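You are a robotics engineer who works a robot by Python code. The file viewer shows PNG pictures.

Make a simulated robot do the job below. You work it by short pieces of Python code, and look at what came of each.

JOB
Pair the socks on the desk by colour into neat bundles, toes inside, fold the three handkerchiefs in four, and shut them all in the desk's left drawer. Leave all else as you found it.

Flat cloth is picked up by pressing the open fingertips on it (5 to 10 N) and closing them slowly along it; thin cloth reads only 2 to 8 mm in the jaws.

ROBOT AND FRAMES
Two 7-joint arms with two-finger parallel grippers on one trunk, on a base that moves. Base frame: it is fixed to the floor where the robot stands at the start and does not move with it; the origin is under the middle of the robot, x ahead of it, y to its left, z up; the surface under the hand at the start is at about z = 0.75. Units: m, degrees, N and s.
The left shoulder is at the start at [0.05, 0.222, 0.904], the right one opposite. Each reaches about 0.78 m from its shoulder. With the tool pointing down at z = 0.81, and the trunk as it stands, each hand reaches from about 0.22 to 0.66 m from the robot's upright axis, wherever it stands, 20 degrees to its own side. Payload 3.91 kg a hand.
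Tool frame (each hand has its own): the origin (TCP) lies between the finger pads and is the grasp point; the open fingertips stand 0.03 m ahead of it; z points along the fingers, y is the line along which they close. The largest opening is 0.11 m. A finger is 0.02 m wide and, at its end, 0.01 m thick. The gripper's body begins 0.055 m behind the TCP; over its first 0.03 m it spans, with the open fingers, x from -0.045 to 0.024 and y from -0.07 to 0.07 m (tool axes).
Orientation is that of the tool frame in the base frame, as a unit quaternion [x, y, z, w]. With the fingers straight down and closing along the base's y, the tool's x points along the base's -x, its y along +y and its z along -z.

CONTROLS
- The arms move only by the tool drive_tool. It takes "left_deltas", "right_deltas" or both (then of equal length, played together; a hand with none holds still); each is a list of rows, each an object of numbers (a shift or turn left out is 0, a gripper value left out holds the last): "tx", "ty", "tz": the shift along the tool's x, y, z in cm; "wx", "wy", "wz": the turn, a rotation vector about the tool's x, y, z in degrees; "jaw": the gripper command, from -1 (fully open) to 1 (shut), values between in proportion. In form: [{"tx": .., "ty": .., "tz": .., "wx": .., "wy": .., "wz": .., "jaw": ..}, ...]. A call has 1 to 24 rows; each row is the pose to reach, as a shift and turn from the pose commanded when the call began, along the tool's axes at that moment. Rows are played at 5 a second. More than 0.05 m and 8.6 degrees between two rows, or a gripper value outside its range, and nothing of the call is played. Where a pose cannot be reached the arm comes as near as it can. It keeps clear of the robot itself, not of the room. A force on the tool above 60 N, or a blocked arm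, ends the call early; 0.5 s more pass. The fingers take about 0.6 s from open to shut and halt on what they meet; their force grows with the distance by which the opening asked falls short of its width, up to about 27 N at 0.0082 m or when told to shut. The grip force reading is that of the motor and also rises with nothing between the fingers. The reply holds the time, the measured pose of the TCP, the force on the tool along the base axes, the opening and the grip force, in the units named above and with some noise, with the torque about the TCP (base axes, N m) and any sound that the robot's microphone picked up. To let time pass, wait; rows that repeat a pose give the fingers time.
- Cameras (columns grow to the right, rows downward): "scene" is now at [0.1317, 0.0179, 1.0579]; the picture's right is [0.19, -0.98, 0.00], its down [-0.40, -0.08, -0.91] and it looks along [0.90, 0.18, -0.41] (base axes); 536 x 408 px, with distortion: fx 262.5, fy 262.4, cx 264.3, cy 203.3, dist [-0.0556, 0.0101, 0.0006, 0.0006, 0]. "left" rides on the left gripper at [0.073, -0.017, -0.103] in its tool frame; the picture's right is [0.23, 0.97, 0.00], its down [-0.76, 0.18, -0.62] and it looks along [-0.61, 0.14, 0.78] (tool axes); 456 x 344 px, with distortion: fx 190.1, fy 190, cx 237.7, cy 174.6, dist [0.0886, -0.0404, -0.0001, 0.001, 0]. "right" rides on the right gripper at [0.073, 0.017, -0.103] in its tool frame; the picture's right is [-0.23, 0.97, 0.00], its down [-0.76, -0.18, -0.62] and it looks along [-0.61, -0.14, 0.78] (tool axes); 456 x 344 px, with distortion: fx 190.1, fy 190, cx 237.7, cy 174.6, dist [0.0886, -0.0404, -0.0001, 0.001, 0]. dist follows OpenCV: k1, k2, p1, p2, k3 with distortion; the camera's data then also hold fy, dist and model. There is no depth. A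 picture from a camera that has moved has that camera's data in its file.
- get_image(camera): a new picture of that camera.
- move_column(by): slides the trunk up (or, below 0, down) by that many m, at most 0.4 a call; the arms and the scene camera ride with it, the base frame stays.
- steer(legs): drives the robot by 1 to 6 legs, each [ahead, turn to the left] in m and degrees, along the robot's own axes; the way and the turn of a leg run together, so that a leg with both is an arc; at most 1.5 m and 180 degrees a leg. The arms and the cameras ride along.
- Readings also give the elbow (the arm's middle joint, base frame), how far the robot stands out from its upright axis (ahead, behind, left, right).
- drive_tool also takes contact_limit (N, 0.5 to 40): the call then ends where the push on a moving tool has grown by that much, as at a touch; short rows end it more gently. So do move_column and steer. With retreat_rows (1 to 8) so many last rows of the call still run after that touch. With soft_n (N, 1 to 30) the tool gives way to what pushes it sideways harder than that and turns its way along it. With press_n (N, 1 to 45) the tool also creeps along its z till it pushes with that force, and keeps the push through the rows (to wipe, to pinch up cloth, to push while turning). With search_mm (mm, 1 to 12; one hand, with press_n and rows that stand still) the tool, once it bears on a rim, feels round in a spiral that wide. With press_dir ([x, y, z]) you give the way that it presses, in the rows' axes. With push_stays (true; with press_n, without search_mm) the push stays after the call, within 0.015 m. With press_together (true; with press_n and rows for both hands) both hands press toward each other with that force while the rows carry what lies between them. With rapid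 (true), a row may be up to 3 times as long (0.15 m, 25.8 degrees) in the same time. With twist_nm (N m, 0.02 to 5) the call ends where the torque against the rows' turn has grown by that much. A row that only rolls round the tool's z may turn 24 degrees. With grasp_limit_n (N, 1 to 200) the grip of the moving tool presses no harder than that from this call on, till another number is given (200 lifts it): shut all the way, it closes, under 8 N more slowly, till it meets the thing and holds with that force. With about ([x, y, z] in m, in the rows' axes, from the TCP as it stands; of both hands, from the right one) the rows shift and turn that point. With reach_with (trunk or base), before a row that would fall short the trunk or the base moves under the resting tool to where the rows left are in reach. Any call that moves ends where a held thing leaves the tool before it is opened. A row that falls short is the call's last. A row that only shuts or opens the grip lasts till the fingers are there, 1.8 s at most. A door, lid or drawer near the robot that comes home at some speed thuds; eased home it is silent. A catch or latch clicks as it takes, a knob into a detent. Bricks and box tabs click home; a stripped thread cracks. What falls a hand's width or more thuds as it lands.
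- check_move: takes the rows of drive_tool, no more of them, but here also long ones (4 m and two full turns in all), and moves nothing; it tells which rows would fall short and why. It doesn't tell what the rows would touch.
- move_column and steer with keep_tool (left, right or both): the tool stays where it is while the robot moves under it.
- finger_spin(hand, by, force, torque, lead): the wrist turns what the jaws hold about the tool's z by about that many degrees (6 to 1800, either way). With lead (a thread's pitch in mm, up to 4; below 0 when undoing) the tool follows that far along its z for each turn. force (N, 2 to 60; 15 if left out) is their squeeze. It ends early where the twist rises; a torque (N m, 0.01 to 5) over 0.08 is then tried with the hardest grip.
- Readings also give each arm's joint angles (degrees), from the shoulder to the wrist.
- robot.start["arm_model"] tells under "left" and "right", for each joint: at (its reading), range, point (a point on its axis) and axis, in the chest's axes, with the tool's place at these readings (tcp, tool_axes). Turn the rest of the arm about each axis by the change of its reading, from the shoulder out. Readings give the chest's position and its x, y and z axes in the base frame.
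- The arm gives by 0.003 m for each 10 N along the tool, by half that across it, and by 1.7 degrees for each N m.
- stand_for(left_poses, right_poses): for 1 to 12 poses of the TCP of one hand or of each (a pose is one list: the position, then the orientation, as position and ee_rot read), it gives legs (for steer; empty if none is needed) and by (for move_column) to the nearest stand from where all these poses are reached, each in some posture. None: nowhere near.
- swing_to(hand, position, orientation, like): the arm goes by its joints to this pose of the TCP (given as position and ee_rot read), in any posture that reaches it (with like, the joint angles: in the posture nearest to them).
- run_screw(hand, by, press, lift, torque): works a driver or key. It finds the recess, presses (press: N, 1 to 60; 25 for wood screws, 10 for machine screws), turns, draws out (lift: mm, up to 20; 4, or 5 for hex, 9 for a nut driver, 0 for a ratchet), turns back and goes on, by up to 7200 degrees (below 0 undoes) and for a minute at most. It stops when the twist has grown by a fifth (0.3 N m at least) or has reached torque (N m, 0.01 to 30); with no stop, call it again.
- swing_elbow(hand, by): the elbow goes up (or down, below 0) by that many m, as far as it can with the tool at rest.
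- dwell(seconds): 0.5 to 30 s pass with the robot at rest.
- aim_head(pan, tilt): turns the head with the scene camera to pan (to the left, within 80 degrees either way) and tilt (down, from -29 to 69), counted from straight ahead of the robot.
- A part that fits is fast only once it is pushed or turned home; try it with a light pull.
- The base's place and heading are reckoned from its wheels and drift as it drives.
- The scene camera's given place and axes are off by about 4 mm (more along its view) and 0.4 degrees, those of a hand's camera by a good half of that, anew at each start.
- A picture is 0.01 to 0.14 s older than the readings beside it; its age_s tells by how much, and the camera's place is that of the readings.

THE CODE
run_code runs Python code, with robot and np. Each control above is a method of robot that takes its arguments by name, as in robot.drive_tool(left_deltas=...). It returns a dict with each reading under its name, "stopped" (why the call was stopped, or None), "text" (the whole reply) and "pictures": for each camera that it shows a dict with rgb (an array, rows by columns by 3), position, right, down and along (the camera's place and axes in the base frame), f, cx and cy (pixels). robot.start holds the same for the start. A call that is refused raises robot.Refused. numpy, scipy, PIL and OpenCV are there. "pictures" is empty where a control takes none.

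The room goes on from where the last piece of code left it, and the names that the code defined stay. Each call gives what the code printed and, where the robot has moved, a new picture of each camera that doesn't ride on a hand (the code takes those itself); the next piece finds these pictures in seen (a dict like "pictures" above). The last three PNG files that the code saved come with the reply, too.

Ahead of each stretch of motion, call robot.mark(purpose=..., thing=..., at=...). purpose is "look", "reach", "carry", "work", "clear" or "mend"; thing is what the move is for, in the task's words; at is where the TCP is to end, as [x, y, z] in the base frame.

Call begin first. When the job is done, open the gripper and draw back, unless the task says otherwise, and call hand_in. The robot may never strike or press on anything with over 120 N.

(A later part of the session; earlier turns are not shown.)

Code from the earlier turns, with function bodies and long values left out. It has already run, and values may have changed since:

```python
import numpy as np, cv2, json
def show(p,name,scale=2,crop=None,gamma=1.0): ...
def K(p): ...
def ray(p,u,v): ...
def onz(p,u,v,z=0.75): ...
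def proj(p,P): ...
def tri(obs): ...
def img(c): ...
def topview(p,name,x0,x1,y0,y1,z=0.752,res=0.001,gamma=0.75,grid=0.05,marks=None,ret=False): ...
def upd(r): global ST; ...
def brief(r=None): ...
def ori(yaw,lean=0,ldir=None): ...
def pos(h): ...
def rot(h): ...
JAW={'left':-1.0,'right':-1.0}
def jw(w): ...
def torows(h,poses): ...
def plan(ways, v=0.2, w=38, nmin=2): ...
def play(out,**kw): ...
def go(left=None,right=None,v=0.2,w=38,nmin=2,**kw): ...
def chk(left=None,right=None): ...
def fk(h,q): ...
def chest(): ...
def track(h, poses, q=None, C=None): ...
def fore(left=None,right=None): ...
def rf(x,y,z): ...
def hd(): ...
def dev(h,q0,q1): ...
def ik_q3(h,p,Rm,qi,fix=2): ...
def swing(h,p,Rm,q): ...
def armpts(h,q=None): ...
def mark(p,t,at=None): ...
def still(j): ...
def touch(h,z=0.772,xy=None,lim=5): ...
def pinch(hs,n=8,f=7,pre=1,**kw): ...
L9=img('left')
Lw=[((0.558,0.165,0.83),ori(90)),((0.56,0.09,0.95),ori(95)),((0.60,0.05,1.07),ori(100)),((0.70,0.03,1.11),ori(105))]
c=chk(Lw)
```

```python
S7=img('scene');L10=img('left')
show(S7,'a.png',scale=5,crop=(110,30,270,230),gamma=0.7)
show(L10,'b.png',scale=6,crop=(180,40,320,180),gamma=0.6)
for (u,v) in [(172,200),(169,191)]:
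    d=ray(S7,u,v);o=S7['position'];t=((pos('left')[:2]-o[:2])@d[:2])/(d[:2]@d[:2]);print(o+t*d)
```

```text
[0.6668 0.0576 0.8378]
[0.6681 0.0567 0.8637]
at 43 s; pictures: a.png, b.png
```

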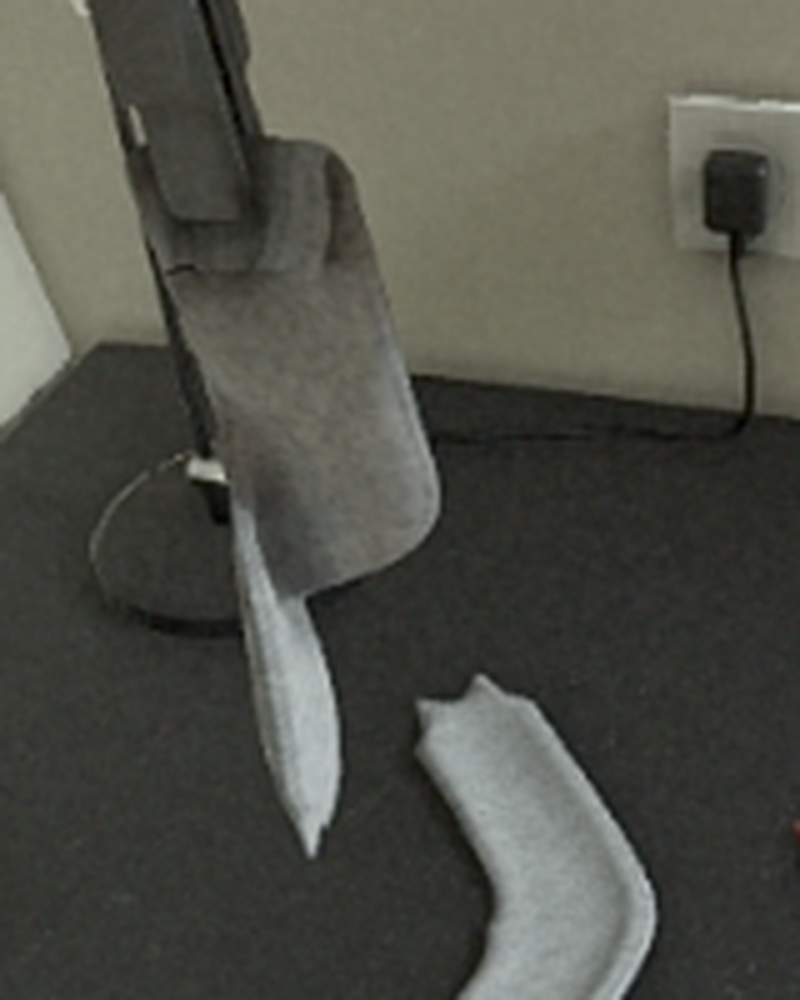

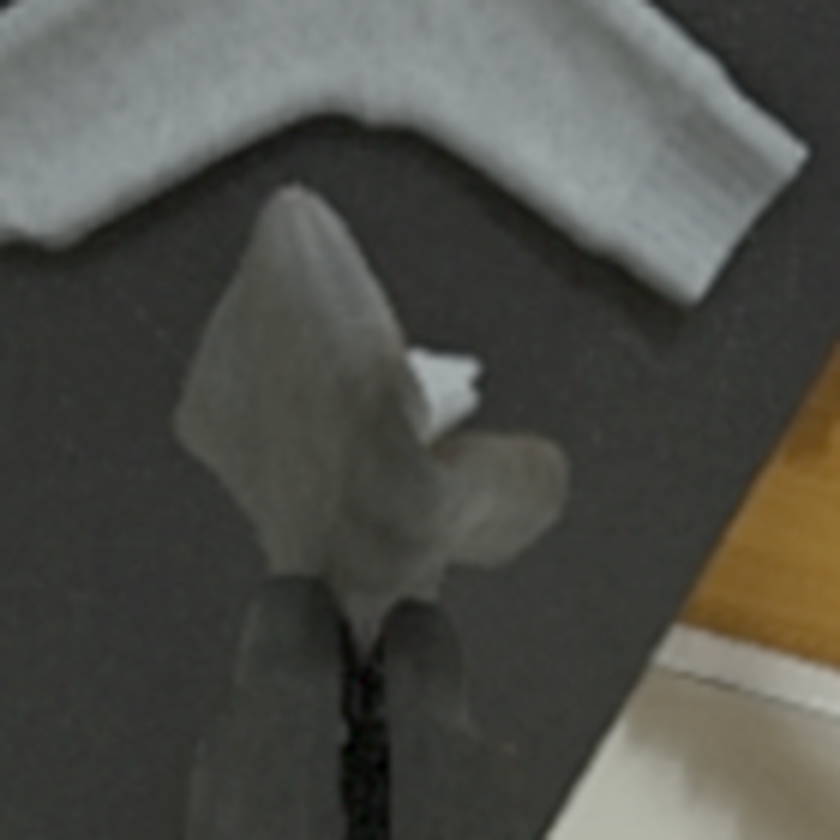

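```python
print(tri([(S7,172.4,201.4),(L10,259.5,101.5)]), tri([(S7,172.4,201.4),(L10,259.5,106)]))
print('heel',tri([(S7,197,132),(L10,229,71)]))
for p,y in [((0.83,0.08,1.07),40),((0.85,0.09,1.07),40)]:
    Lw=[(p,ori(y))];fore(Lw);chk(Lw)
```

```text
(array([0.6506, 0.0422, 0.86  ]), [array([-1.8, -0.1]), array([-0. , -1.9])]) (array([0.6488, 0.0451, 0.8615]), [array([-3.9, -0.4]), array([ 0. , -4.2])])
heel (array([0.7246, 0.0066, 0.9725]), [array([-1.1, -0. ]), array([-0.2, -1.9])])
left [0.707 0.034 1.106] [ 119   43  -97   95  113 -101  140] el [0.48 0.19 1.23] e 0.000
left [0.735 0.044 1.098] [ 116   41  -96   88  109 -101  122] el [0.49 0.19 1.23] e 0.000
left [0.765 0.056 1.089] [ 112   37  -95   79  106 -101  101] el [0.51 0.18 1.22] e 0.000
left [0.795 0.067 1.08 ] [ 109   33  -95   70  103 -101   81] el [0.53 0.16 1.21] e 0.000
left [0.83 0.08 1.07] [ 107   27  -94   56  101 -101   56] el [0.55 0.14 1.2 ] e 0.000
check: every row is in reach
left [0.708 0.034 1.106] [ 119   43  -97   95  112 -101  140] el [0.48 0.19 1.23] e 0.000
left [0.74  0.047 1.098] [ 115   40  -96   86  109 -101  121] el [0.49 0.18 1.22] e 0.000
left [0.775 0.06  1.089] [ 112   36  -95   76  106 -102   99] el [0.52 0.17 1.22] e 0.000
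left [0.81  0.074 1.08 ] [ 109   30  -95   64  103 -102   77] el [0.54 0.15 1.21] e 0.000
left [0.85 0.09 1.07] [ 106   22  -95   44  100 -101   49] el [0.57 0.12 1.2 ] e 0.000
check: every row is in reach
at 45 s; pictures: scene
```

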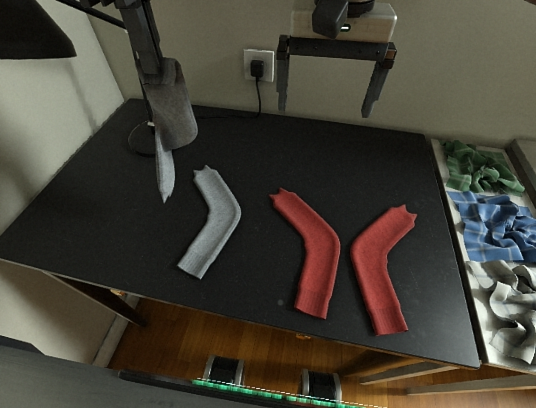

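```python
import time
mark('carry','grey sock',(0.835,0.09,1.055))
go([((0.835,0.09,1.055),ori(45))],v=0.1,w=30);brief()
time.sleep(3)
S8=img('scene');L11=img('left');R11=img('right')
show(S8,'a.png',scale=5,crop=(130,30,290,230),gamma=0.7)
show(L11,'b.png',scale=2,gamma=0.6)
show(R11,'c.png',scale=2,gamma=0.6)
```

```text
t 48.1 stop None base [0.3335, -0.2692, 14.0] chest z 1.1249
  left [0.8346, 0.0906, 1.0553] yaw 45 z [ 0.01  0.   -1.  ] F [-0.9, -0.1, 0.1] w 0.0036 g 26.9 el [0.553, 0.139, 1.197] q [106  27 -96  55 100 -99  59]
  right [0.7859, -0.1819, 1.044] yaw 14 z [ 0.  0. -1.] F [-0.2, 0.5, 1.2] w 0.11 g 0.1 el [0.726, -0.459, 1.18] q [ 100   15  -84   82  -81  100 -112]
   ["left joints allow a turn about the tool's z of: [230.0, -110.0]"]
at 49 s; pictures: scene, a.png, b.png, c.png
```

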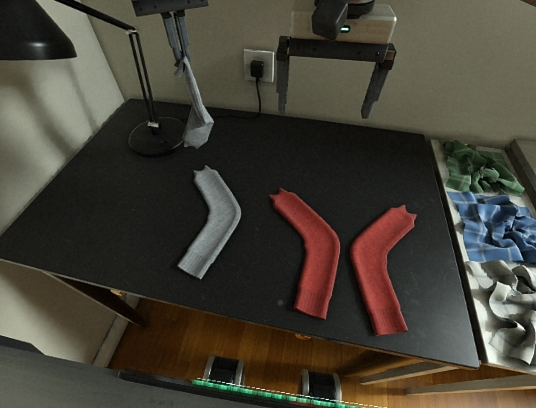

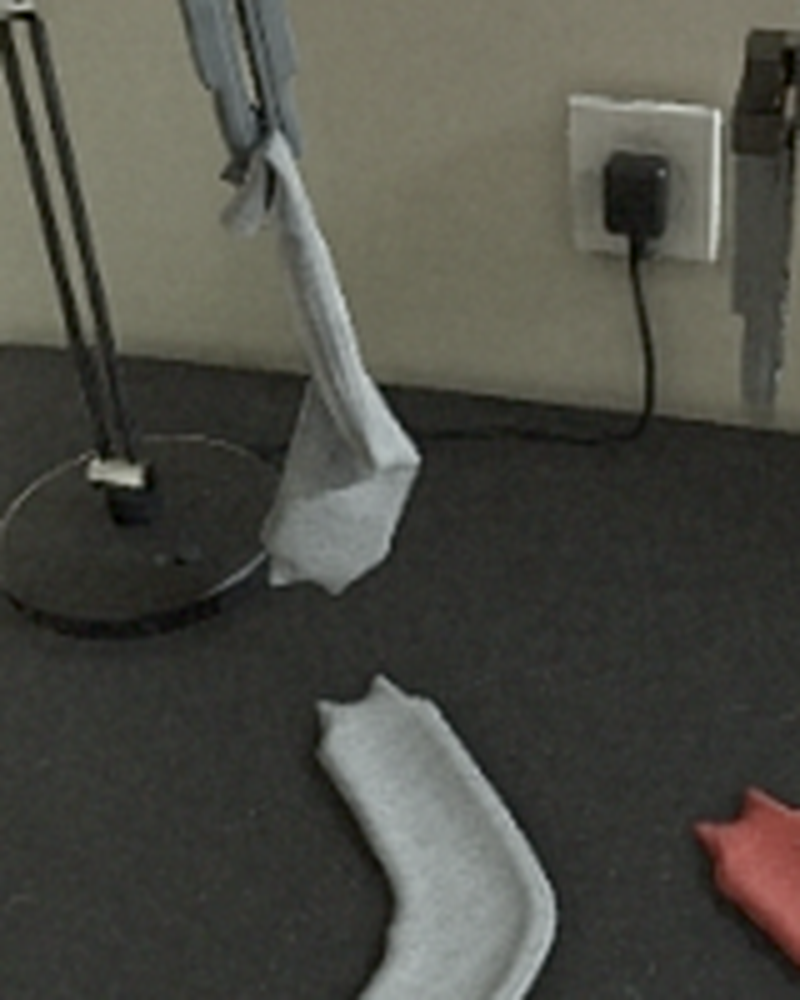

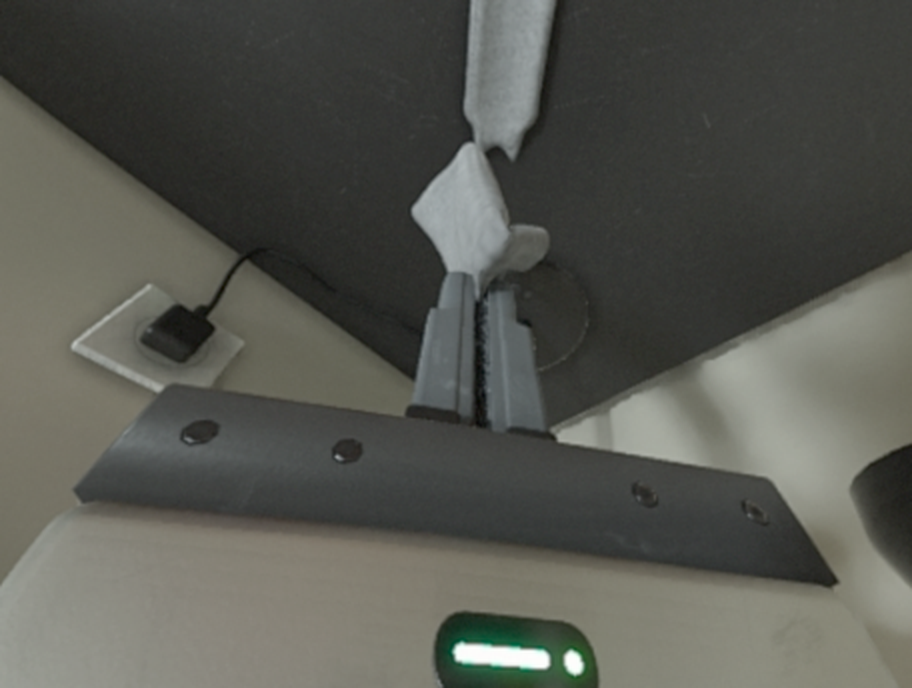

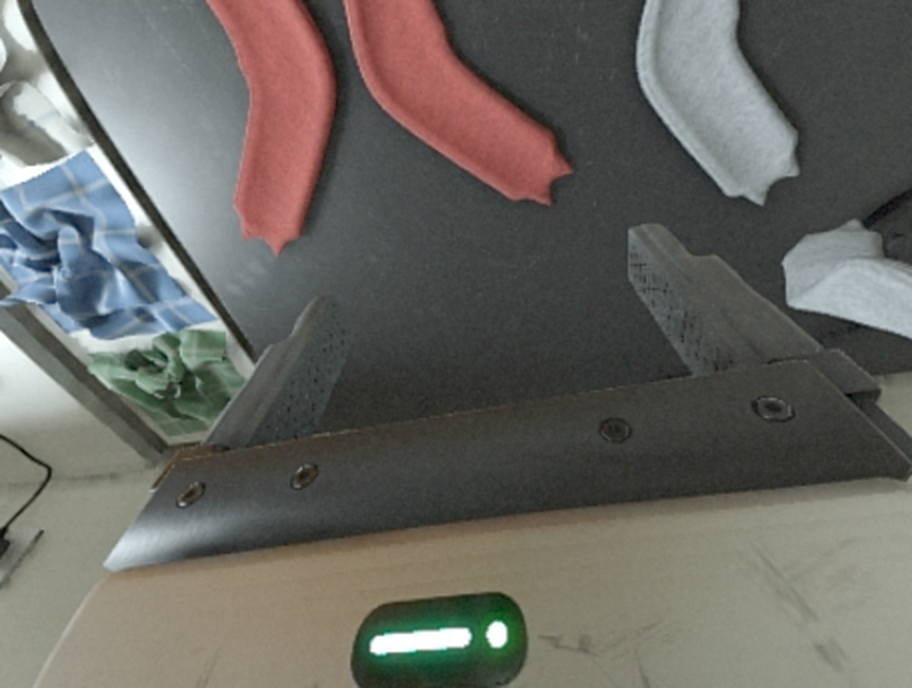

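```python
print(tri([(S8,197,149),(R11,428.5,110)]))
print(tri([(S8,184.4,147),(R11,441,118)]))
print('lying spikes',tri([(S8,206,165.3),(R11,381,102.5)]),tri([(S8,193.6,170.4),(R11,399.5,87.5)]))
print('heel',tri([(S8,205,123),(L11,235,71)]),tri([(S8,214,122),(L11,206,105)]))
show(R11,'a.png',scale=6,crop=(340,60,456,190),gamma=0.7)
```

```text
(array([0.8138, 0.0943, 0.8505]), [array([-2.7, -3.7]), array([-7.3, -3.1])])
(array([0.8369, 0.1512, 0.8216]), [array([-2.5, -3.7]), array([-6.6, -3.2])])
lying spikes (array([0.8333, 0.0902, 0.7714]), [array([0.1, 0.1]), array([0.3, 0.1])]) (array([0.8077, 0.1118, 0.7688]), [array([0.1, 0.1]), array([0.4, 0.1])])
heel (array([0.8248, 0.0635, 0.9106]), [array([-1.2,  0.1]), array([-1.9, -1. ])]) (array([0.8914, 0.0863, 0.864 ]), [array([-0.8,  0.1]), array([-1.2, -0.5])])
at 49 s; pictures: a.png
```

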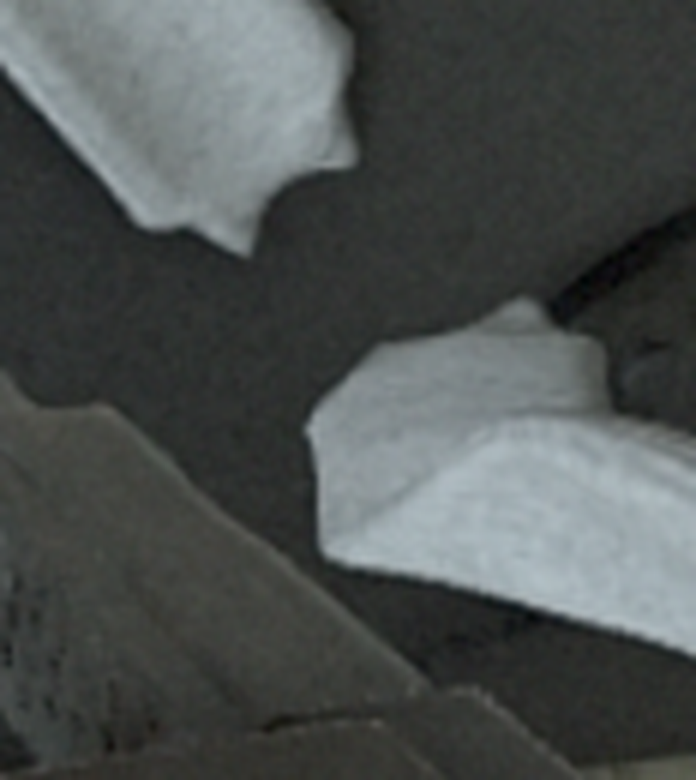

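```python
print(tri([(S8,184.4,147),(R11,427.5,110)]))
print(tri([(S8,197,149),(R11,403,117.5)]))
print(tri([(S8,214,122),(R11,394,152.5)]))
```

```text
(array([0.831 , 0.1407, 0.8169]), [array([0.3, 0.3]), array([0.7, 0.2])])
(array([0.85  , 0.1197, 0.8023]), [array([0.2, 0.2]), array([0.5, 0.1])])
(array([0.8799, 0.0754, 0.8738]), [array([0.2, 0.3]), array([0.6, 0.3])])
at 49 s; pictures: none, as the robot has not moved
```

```python
mark('carry','grey sock',(0.619,-0.014,0.79))
go([((0.818,0.065,1.022),ori(45)),((0.778,0.027,0.965),ori(62)),((0.725,-0.005,0.905),ori(88))],v=0.07,w=25);brief()
S9=img('scene');L12=img('left');R12=img('right')
show(S9,'a.png',scale=5,crop=(130,110,290,290),gamma=0.7)
show(L12,'b.png',scale=2,gamma=0.6)
topview(R12,'c.png',0.62,0.92,-0.12,0.2,res=0.0005,z=0.765,grid=0.02)
```

```text
t 53.2 stop None base [0.3336, -0.2692, 14.0] chest z 1.124
  left [0.7243, -0.0055, 0.9054] yaw 88 z [-0.  0. -1.] F [1.8, -0.1, 1.5] w 0.0036 g 26.8 el [0.517, 0.188, 1.148] q [  97   39 -104  101   93  -79  135]
  right [0.786, -0.1818, 1.0439] yaw 14 z [ 0.  0. -1.] F [0.2, 1.0, 1.5] w 0.11 g 0.1 el [0.726, -0.459, 1.18] q [ 101   15  -84   82  -81  100 -112]
   ["left joints allow a turn about the tool's z of: [300.0, -50.0]"]
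at 53 s; pictures: scene, a.png, b.png, c.png
```

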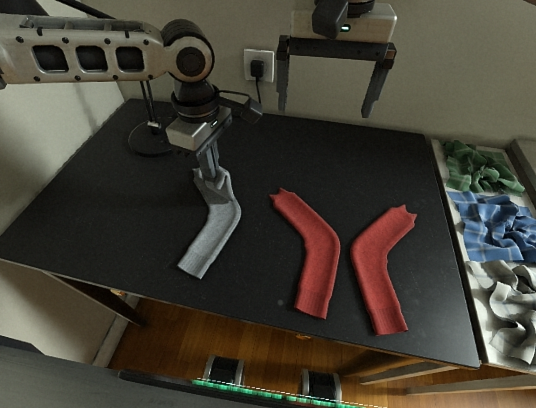

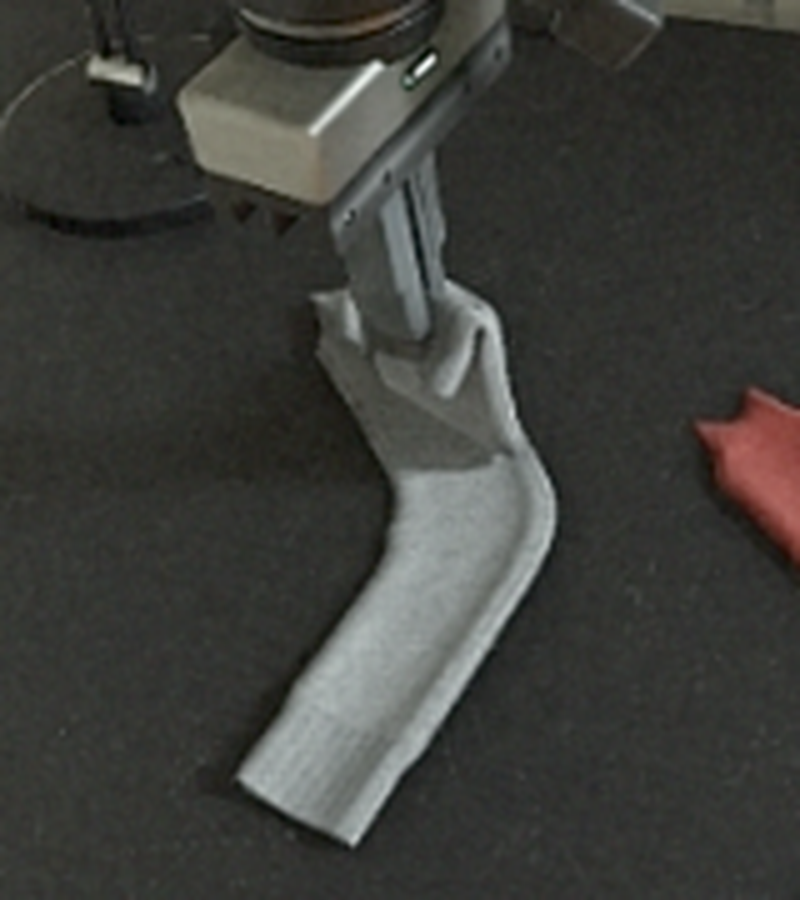

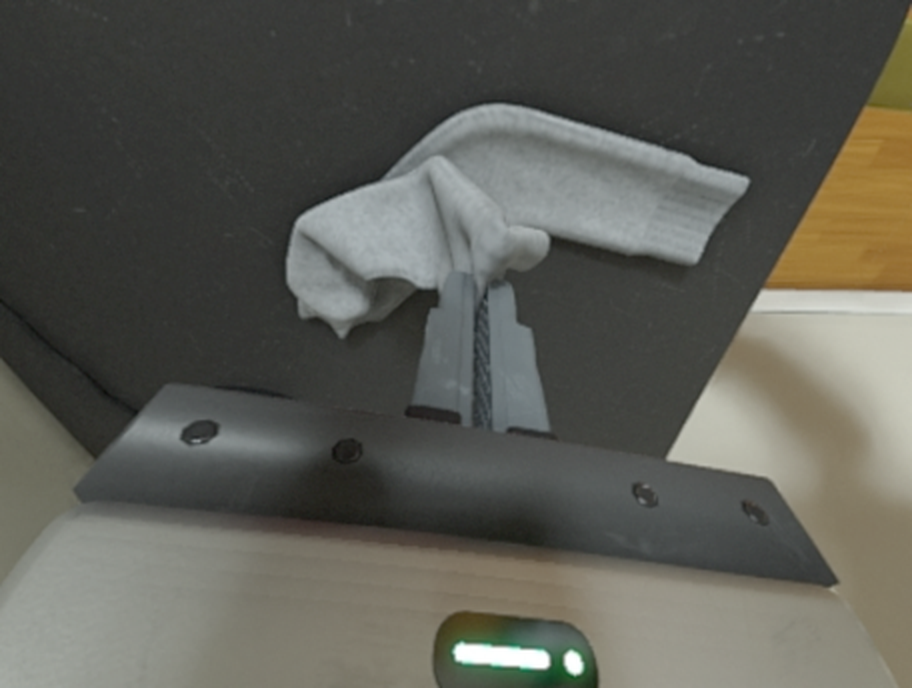

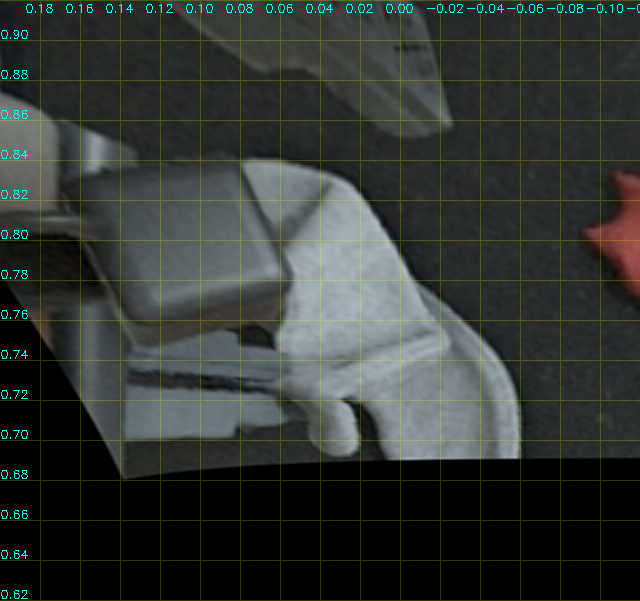

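```python
go([((0.675,-0.016,0.86),ori(90)),((0.635,-0.016,0.82),ori(90))],v=0.07,w=25);brief()
S9=img('scene');L12=img('left');R12=img('right')
show(S9,'a.png',scale=5,crop=(130,130,290,310),gamma=0.7)
show(L12,'b.png',scale=2,gamma=0.6)
topview(R12,'c.png',0.62,0.92,-0.12,0.2,res=0.0005,z=0.765,grid=0.02)
```

```text
t 56.8 stop None base [0.3336, -0.2692, 14.0] chest z 1.1275
  left [0.6346, -0.0169, 0.8201] yaw 90 z [ 0. -0. -1.] F [0.3, 0.1, 1.8] w 0.0036 g 26.4 el [0.488, 0.21, 1.112] q [  88   46 -112  119   77  -70  151]
  right [0.7861, -0.1819, 1.0439] yaw 14 z [ 0.  0. -1.] F [0.0, 1.4, 2.5] w 0.11 g 0.1 el [0.727, -0.46, 1.182] q [ 100   15  -84   82  -81  100 -112]
   ["left joints allow a turn about the tool's z of: [320.0, -20.0]"]
at 57 s; pictures: scene, a.png, b.png, c.png
```

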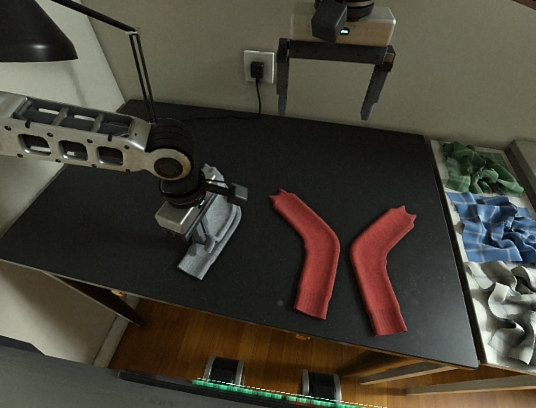

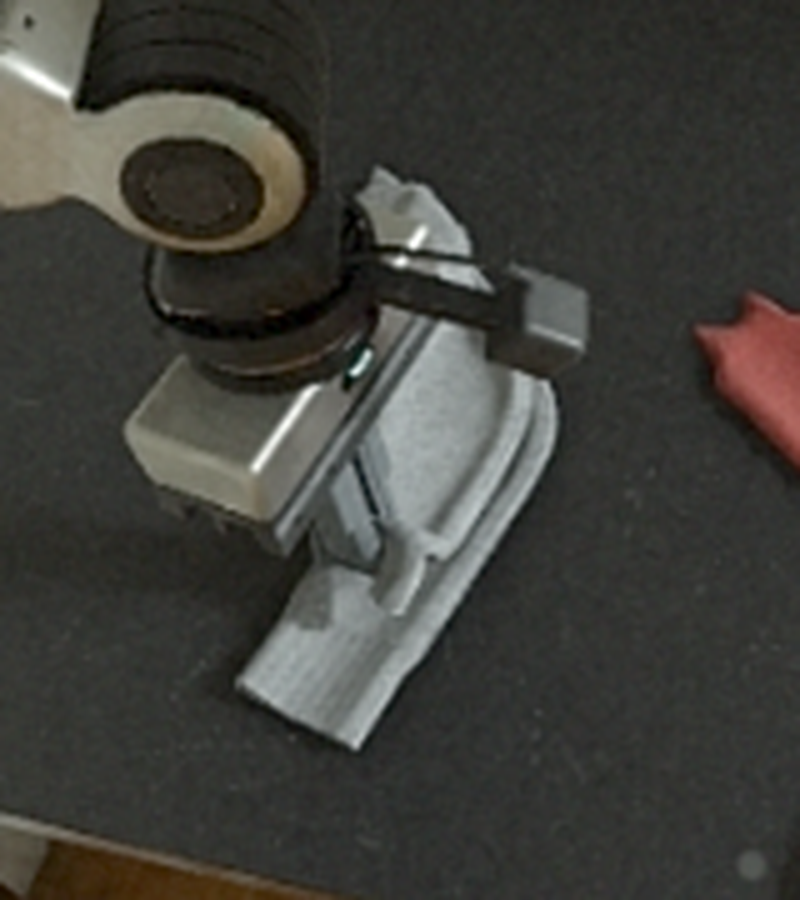

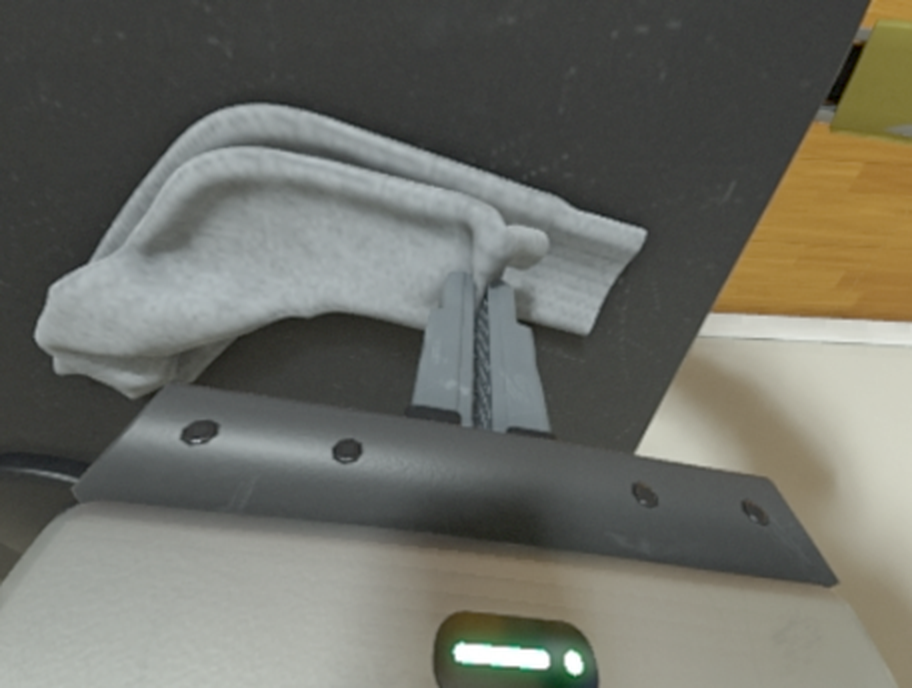

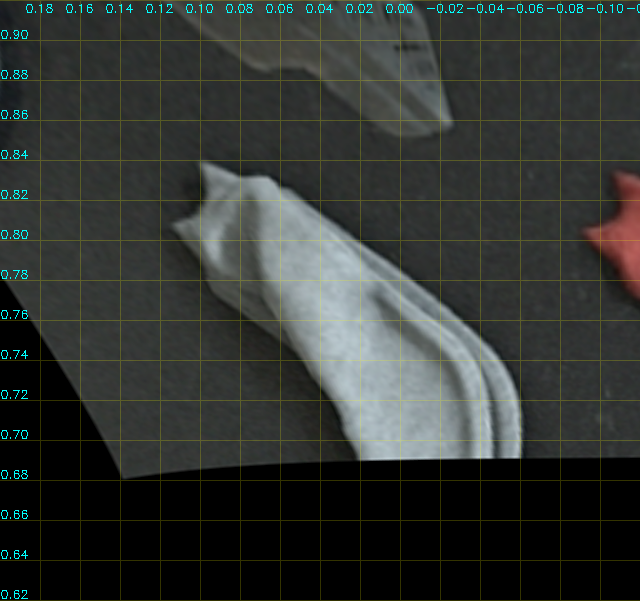

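```python
go([((0.612,-0.02,0.797),ori(90))],v=0.06,nmin=3)
L12=img('left');show(L12,'b.png',scale=2,gamma=0.6)
mark('clear','grey sock',(0.63,-0.01,0.87))
go([((0.598,-0.02,0.797),ori(90),0.03),((0.598,-0.02,0.825),ori(90),0.045),((0.66,0.0,0.90),ori(75),0.06)],v=0.08);brief()
S9=img('scene');L13=img('left');R12=img('right')
show(S9,'a.png',scale=5,crop=(130,130,290,310),gamma=0.7)
show(L13,'c.png',scale=2,gamma=0.6)
```

```text
t 60.4 stop None base [0.3335, -0.2692, 14.0] chest z 1.1256
  left [0.6602, 0.0001, 0.9008] yaw 75 z [ 0.  0. -1.] F [-0.9, -0.4, 0.2] w 0.0583 g 0.1 el [0.478, 0.215, 1.152] q [  99   49 -108  118   90  -78  129]
  right [0.786, -0.1819, 1.0438] yaw 14 z [ 0.  0. -1.] F [-0.7, 0.8, 1.4] w 0.11 g 0.0 el [0.726, -0.459, 1.18] q [ 100   15  -84   82  -81  100 -112]
   ["left joints allow a turn about the tool's z of: [300.0, -40.0]"]
at 60 s; pictures: scene, b.png, a.png, c.png
```

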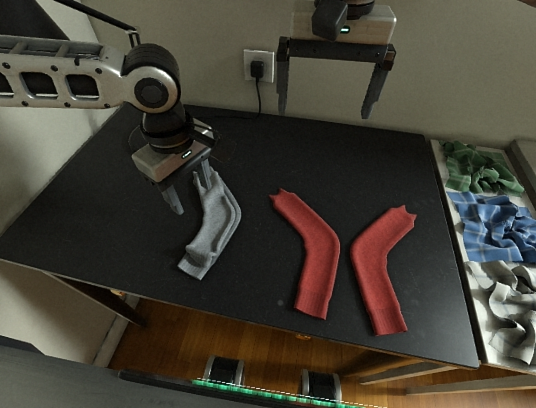

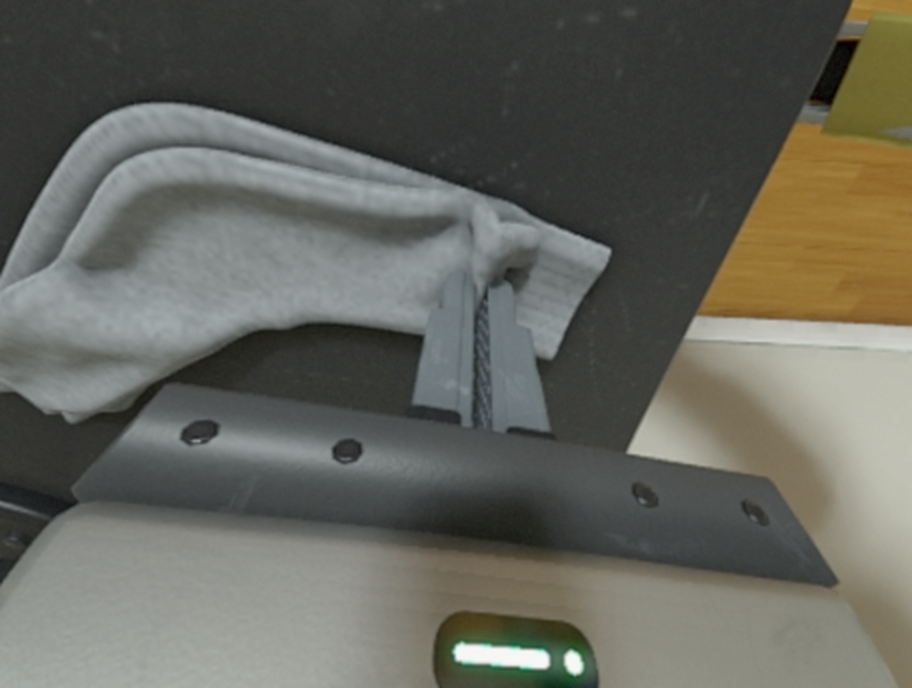

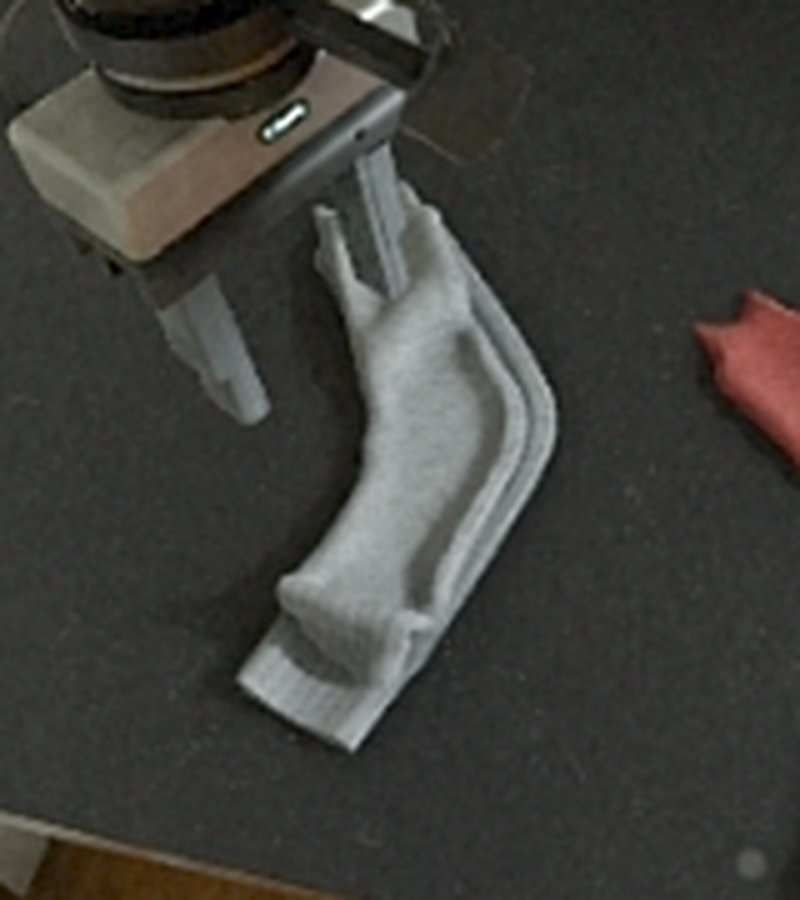

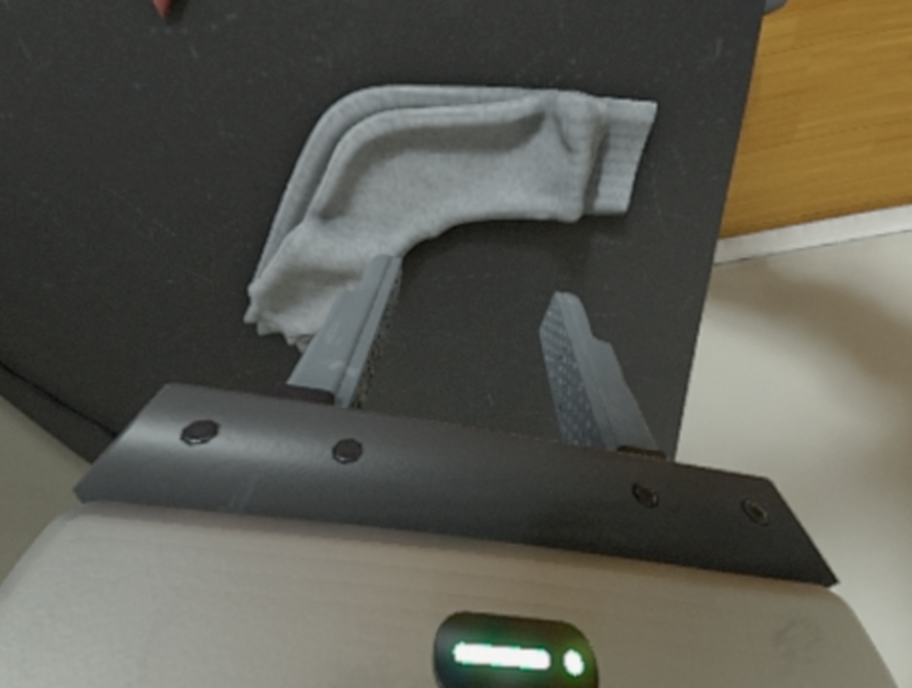

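```python
Lw=[((0.77,0.05,0.875),ori(0),0.058),((0.804,0.077,0.835),ori(-35),0.058)]
fore(Lw)
mark('reach','grey socks',(0.804,0.077,0.785))
go(Lw,w=40);brief()
S9=img('scene');L14=img('left');R14=img('right')
show(L14,'a.png',scale=2,gamma=0.6)
topview(L14,'b.png',0.66,0.9,-0.09,0.17,res=0.0004,z=0.768,grid=0.02)
topview(S9,'c.png',0.54,0.9,-0.12,0.2,res=0.0005,z=0.768,grid=0.02)
```

```text
left [0.666 0.002 0.901] [  99   48 -108  116   90  -78  124] el [0.48 0.21 1.15] e 0.000
left [0.702 0.016 0.897] [  98   45 -107  107   92  -77   97] el [0.49 0.21 1.15] e 0.000
left [0.746 0.036 0.886] [  95   41 -106   94   93  -77   58] el [0.51 0.19 1.14] e 0.000
left [0.781 0.058 0.867] [  91   37 -105   81   93  -76   20] el [0.53 0.18 1.13] e 0.000
left [0.804 0.077 0.835] [  87   33 -105   70   93  -73  -12] el [0.54 0.17 1.11] e 0.000
t 63.9 stop None base [0.3336, -0.2692, 14.0] chest z 1.1234
  left [0.8041, 0.0768, 0.8344] yaw -35 z [-0. -0. -1.] F [-0.5, -1.2, 1.0] w 0.0583 g 0.1 el [0.542, 0.165, 1.105] q [  87   33 -105   70   94  -74  -12]
  right [0.786, -0.1819, 1.044] yaw 14 z [ 0.  0. -1.] F [-0.6, -0.4, 2.3] w 0.11 g 0.0 el [0.726, -0.459, 1.179] q [ 101   15  -84   82  -81  100 -112]
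   ["left joints allow a turn about the tool's z of: [160.0, -180.0]"]
at 64 s; pictures: scene, a.png, b.png, c.png
```

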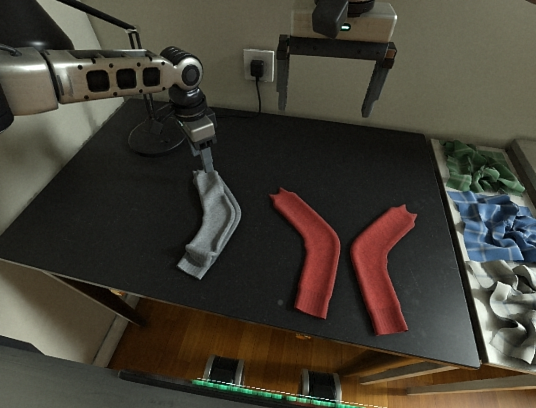

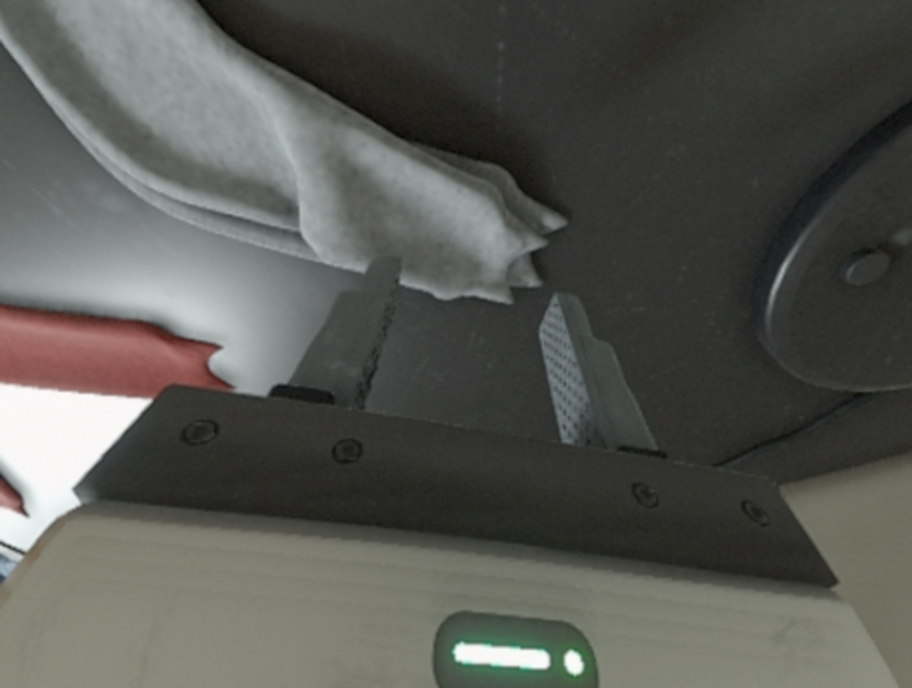

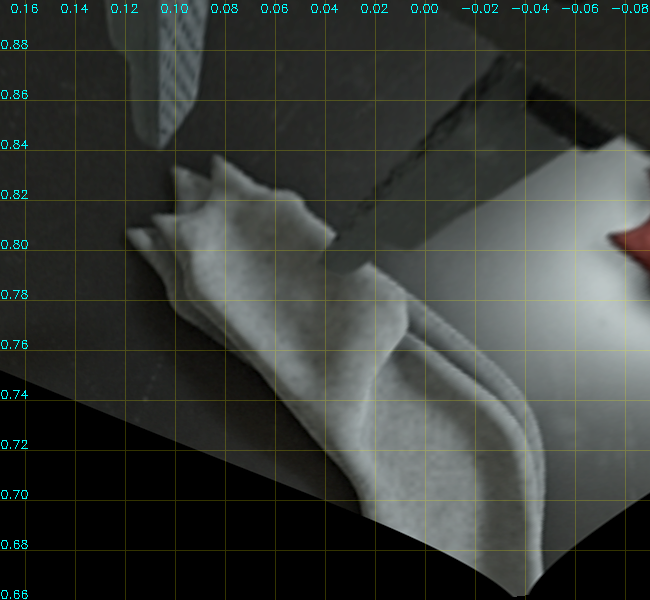

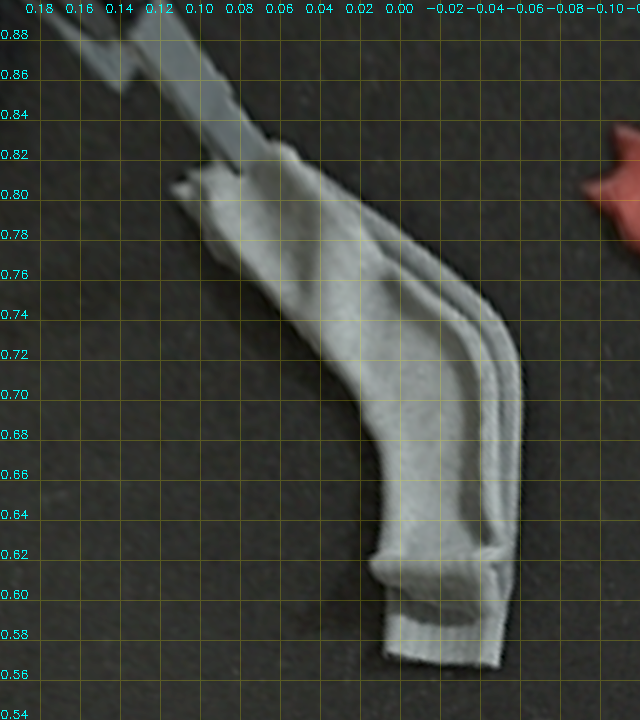

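```python
go([((0.804,0.080,0.80),ori(-35,3,235))],v=0.08)
touch('left');brief()
mark('work','grey socks',pos('left'))
pinch('left',n=10);brief()
L15=img('left');show(L15,'a.png',gamma=0.6)
```

```text
t 66.7 stop stopped in row 6 (left hand): the force on the tool changed by as much as was asked; the commanded pose now lies on the row's line, as far along as the tool got base [0.3336, -0.2692, 14.0] chest z 1.1224
  left [0.8043, 0.0805, 0.7842] yaw -35 z [-0.03 -0.04 -1.  ] F [-0.3, 0.7, 2.6] w 0.0583 g 0.1 el [0.549, 0.153, 1.077] q [  82   30 -106   62   96  -70  -18]
  right [0.786, -0.1819, 1.0441] yaw 14 z [ 0.  0. -1.] F [0.4, 0.5, 2.4] w 0.11 g 0.0 el [0.726, -0.459, 1.179] q [ 101   15  -84   82  -81  100 -112]
   ["left joints allow a turn about the tool's z of: [150.0, -190.0]", "stopped in row 6 (left hand): the force on the tool changed by as much as was asked; the commanded pose now lies on the row's line, as far along as the tool got"]
t 74.2 stop None base [0.3336, -0.2692, 14.0] chest z 1.1224
  left [0.8041, 0.0801, 0.7835] yaw -35 z [-0.03 -0.05 -1.  ] F [-1.0, -0.5, 6.9] w 0.0079 g 5.3 el [0.548, 0.153, 1.076] q [  81   30 -106   62   96  -70  -18]
  right [0.7856, -0.1822, 1.0442] yaw 14 z [ 0.  0. -1.] F [0.5, 0.6, 2.5] w 0.11 g 0.0 el [0.726, -0.459, 1.179] q [ 101   15  -84   82  -81  100 -112]
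   ["left joints allow a turn about the tool's z of: [150.0, -190.0]"]
at 74 s; pictures: scene, a.png
```

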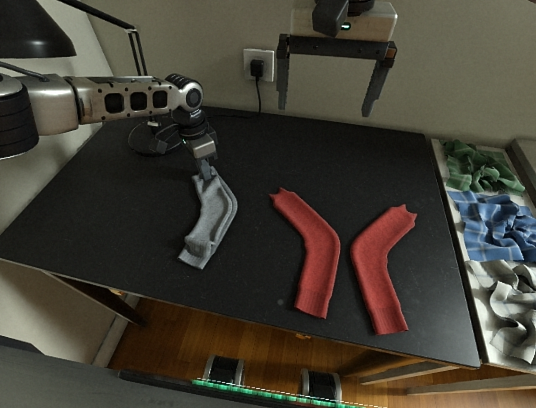

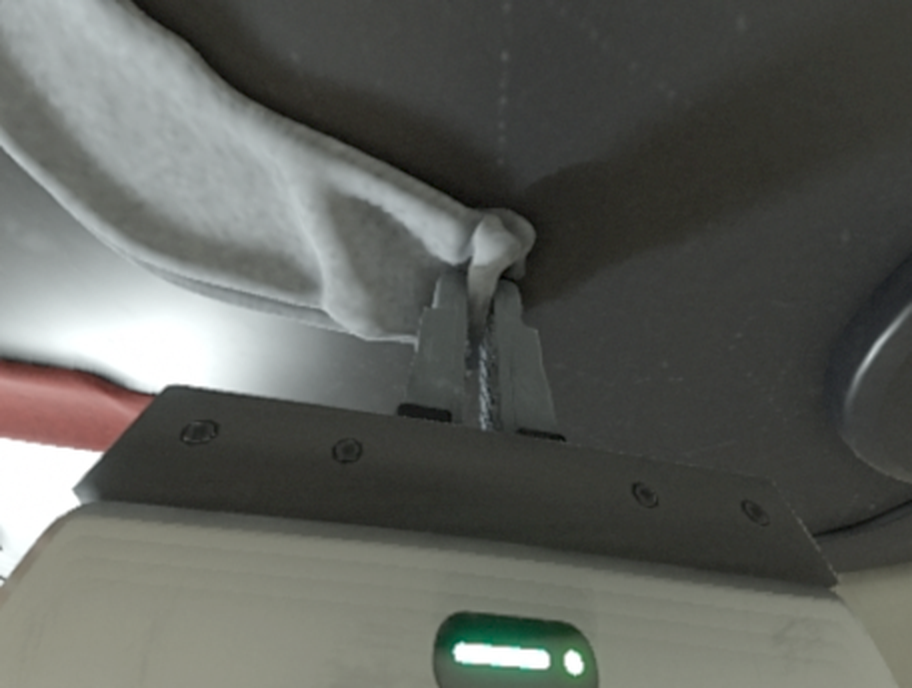

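```python
def T(x,y,z,Rm,w=None): return (np.array([x,y,z])-0.03*Rm.as_matrix()[:,2],Rm,w)
Lw=[T(0.794,0.066,0.80,ori(-38)),T(0.766,0.042,0.835,ori(-46,12,44))]
mark('work','grey socks',T(0.72,0.011,0.787,ori(-58,30,32))[0])
go(Lw,v=0.07);brief()
L15=img('left');show(L15,'a.png',gamma=0.6)
R15=img('right');show(R15,'b.png',scale=5,crop=(276,0,456,140),gamma=0.7)
```

```text
t 76.4 stop None base [0.3336, -0.2692, 14.0] chest z 1.1229
  left [0.7608, 0.0371, 0.8608] yaw -46 z [ 0.15  0.15 -0.98] F [0.9, 0.1, -0.7] w 0.0073 g 3.7 el [0.521, 0.185, 1.134] q [  94   39 -110   98   78  -72    2]
  right [0.786, -0.1818, 1.0439] yaw 14 z [ 0.  0. -1.] F [0.2, -0.2, 1.8] w 0.11 g 0.1 el [0.726, -0.459, 1.179] q [ 101   15  -84   82  -81  100 -112]
   ["left joints allow a turn about the tool's z of: [170.0, -170.0]"]
at 76 s; pictures: scene, a.png, b.png
```

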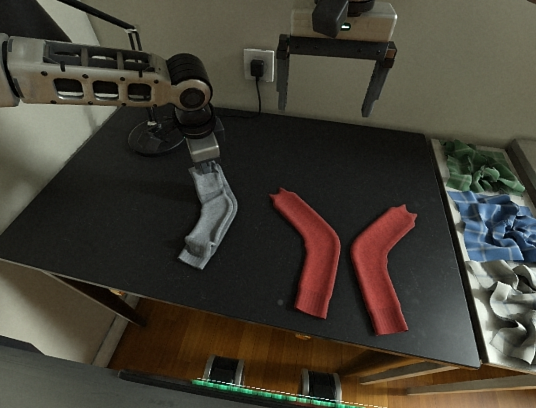

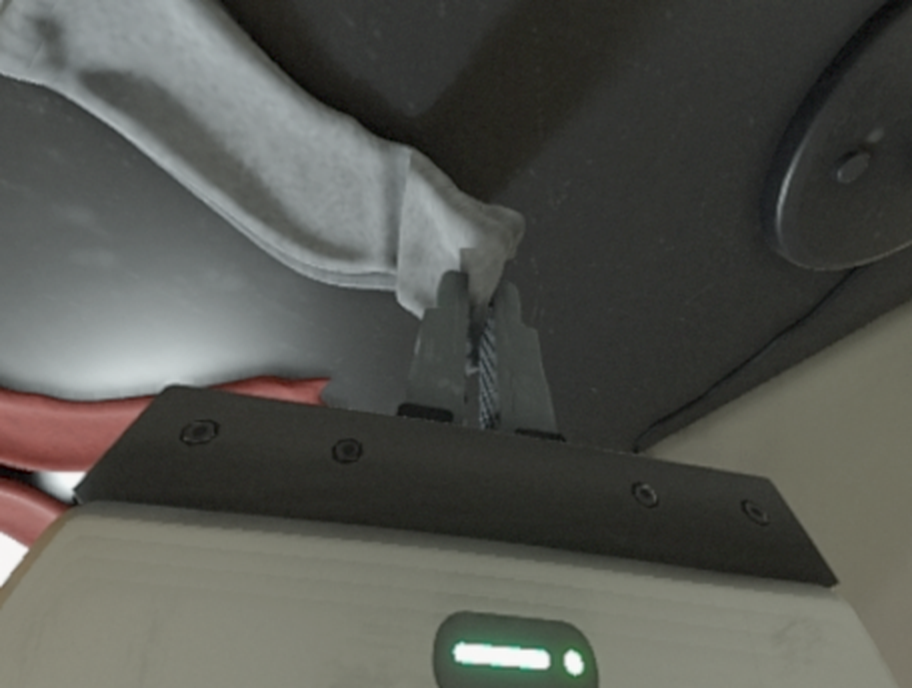

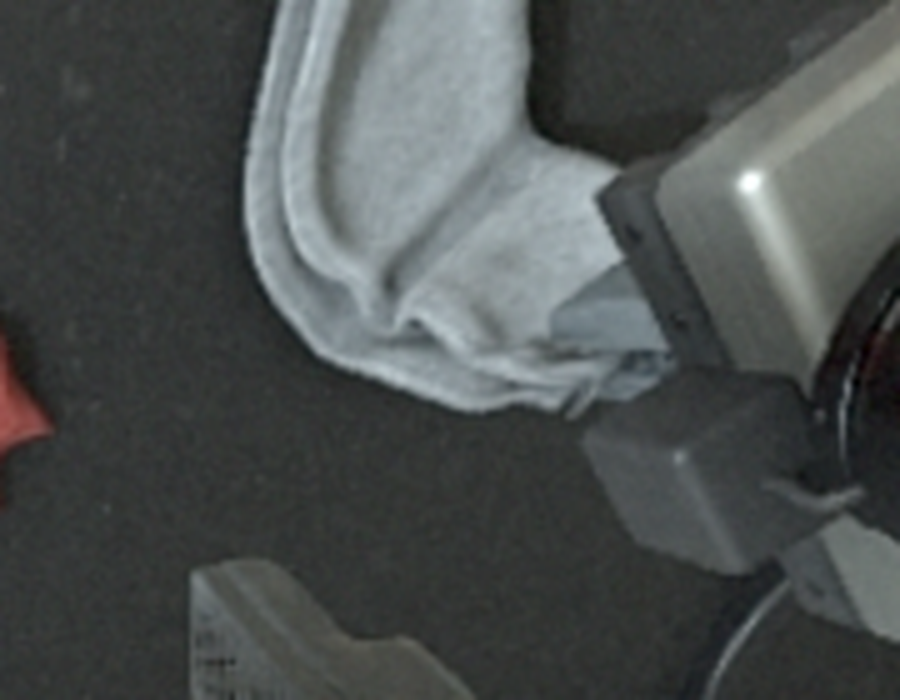

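```python
Lw=[T(0.735,0.02,0.825,ori(-55,24,35)),T(0.714,0.008,0.79,ori(-58,32,32))]
go(Lw,v=0.07);brief()
L15=img('left');show(L15,'a.png',gamma=0.6)
R15=img('right');show(R15,'b.png',scale=5,crop=(276,0,456,140),gamma=0.7)
```

```text
t 78.3 stop None base [0.3336, -0.2692, 14.0] chest z 1.123
  left [0.6999, -0.0, 0.8151] yaw -58 z [ 0.44  0.28 -0.85] F [1.3, -0.2, 0.6] w 0.0073 g 3.2 el [0.522, 0.185, 1.109] q [  89   38 -121  121   40  -76   26]
  right [0.786, -0.1818, 1.0439] yaw 14 z [ 0.  0. -1.] F [0.2, -0.2, 1.7] w 0.11 g 0.1 el [0.726, -0.459, 1.179] q [ 101   15  -84   82  -81  100 -112]
   ["left joints allow a turn about the tool's z of: [220.0, -230.0]"]
at 79 s; pictures: scene, a.png, b.png
```

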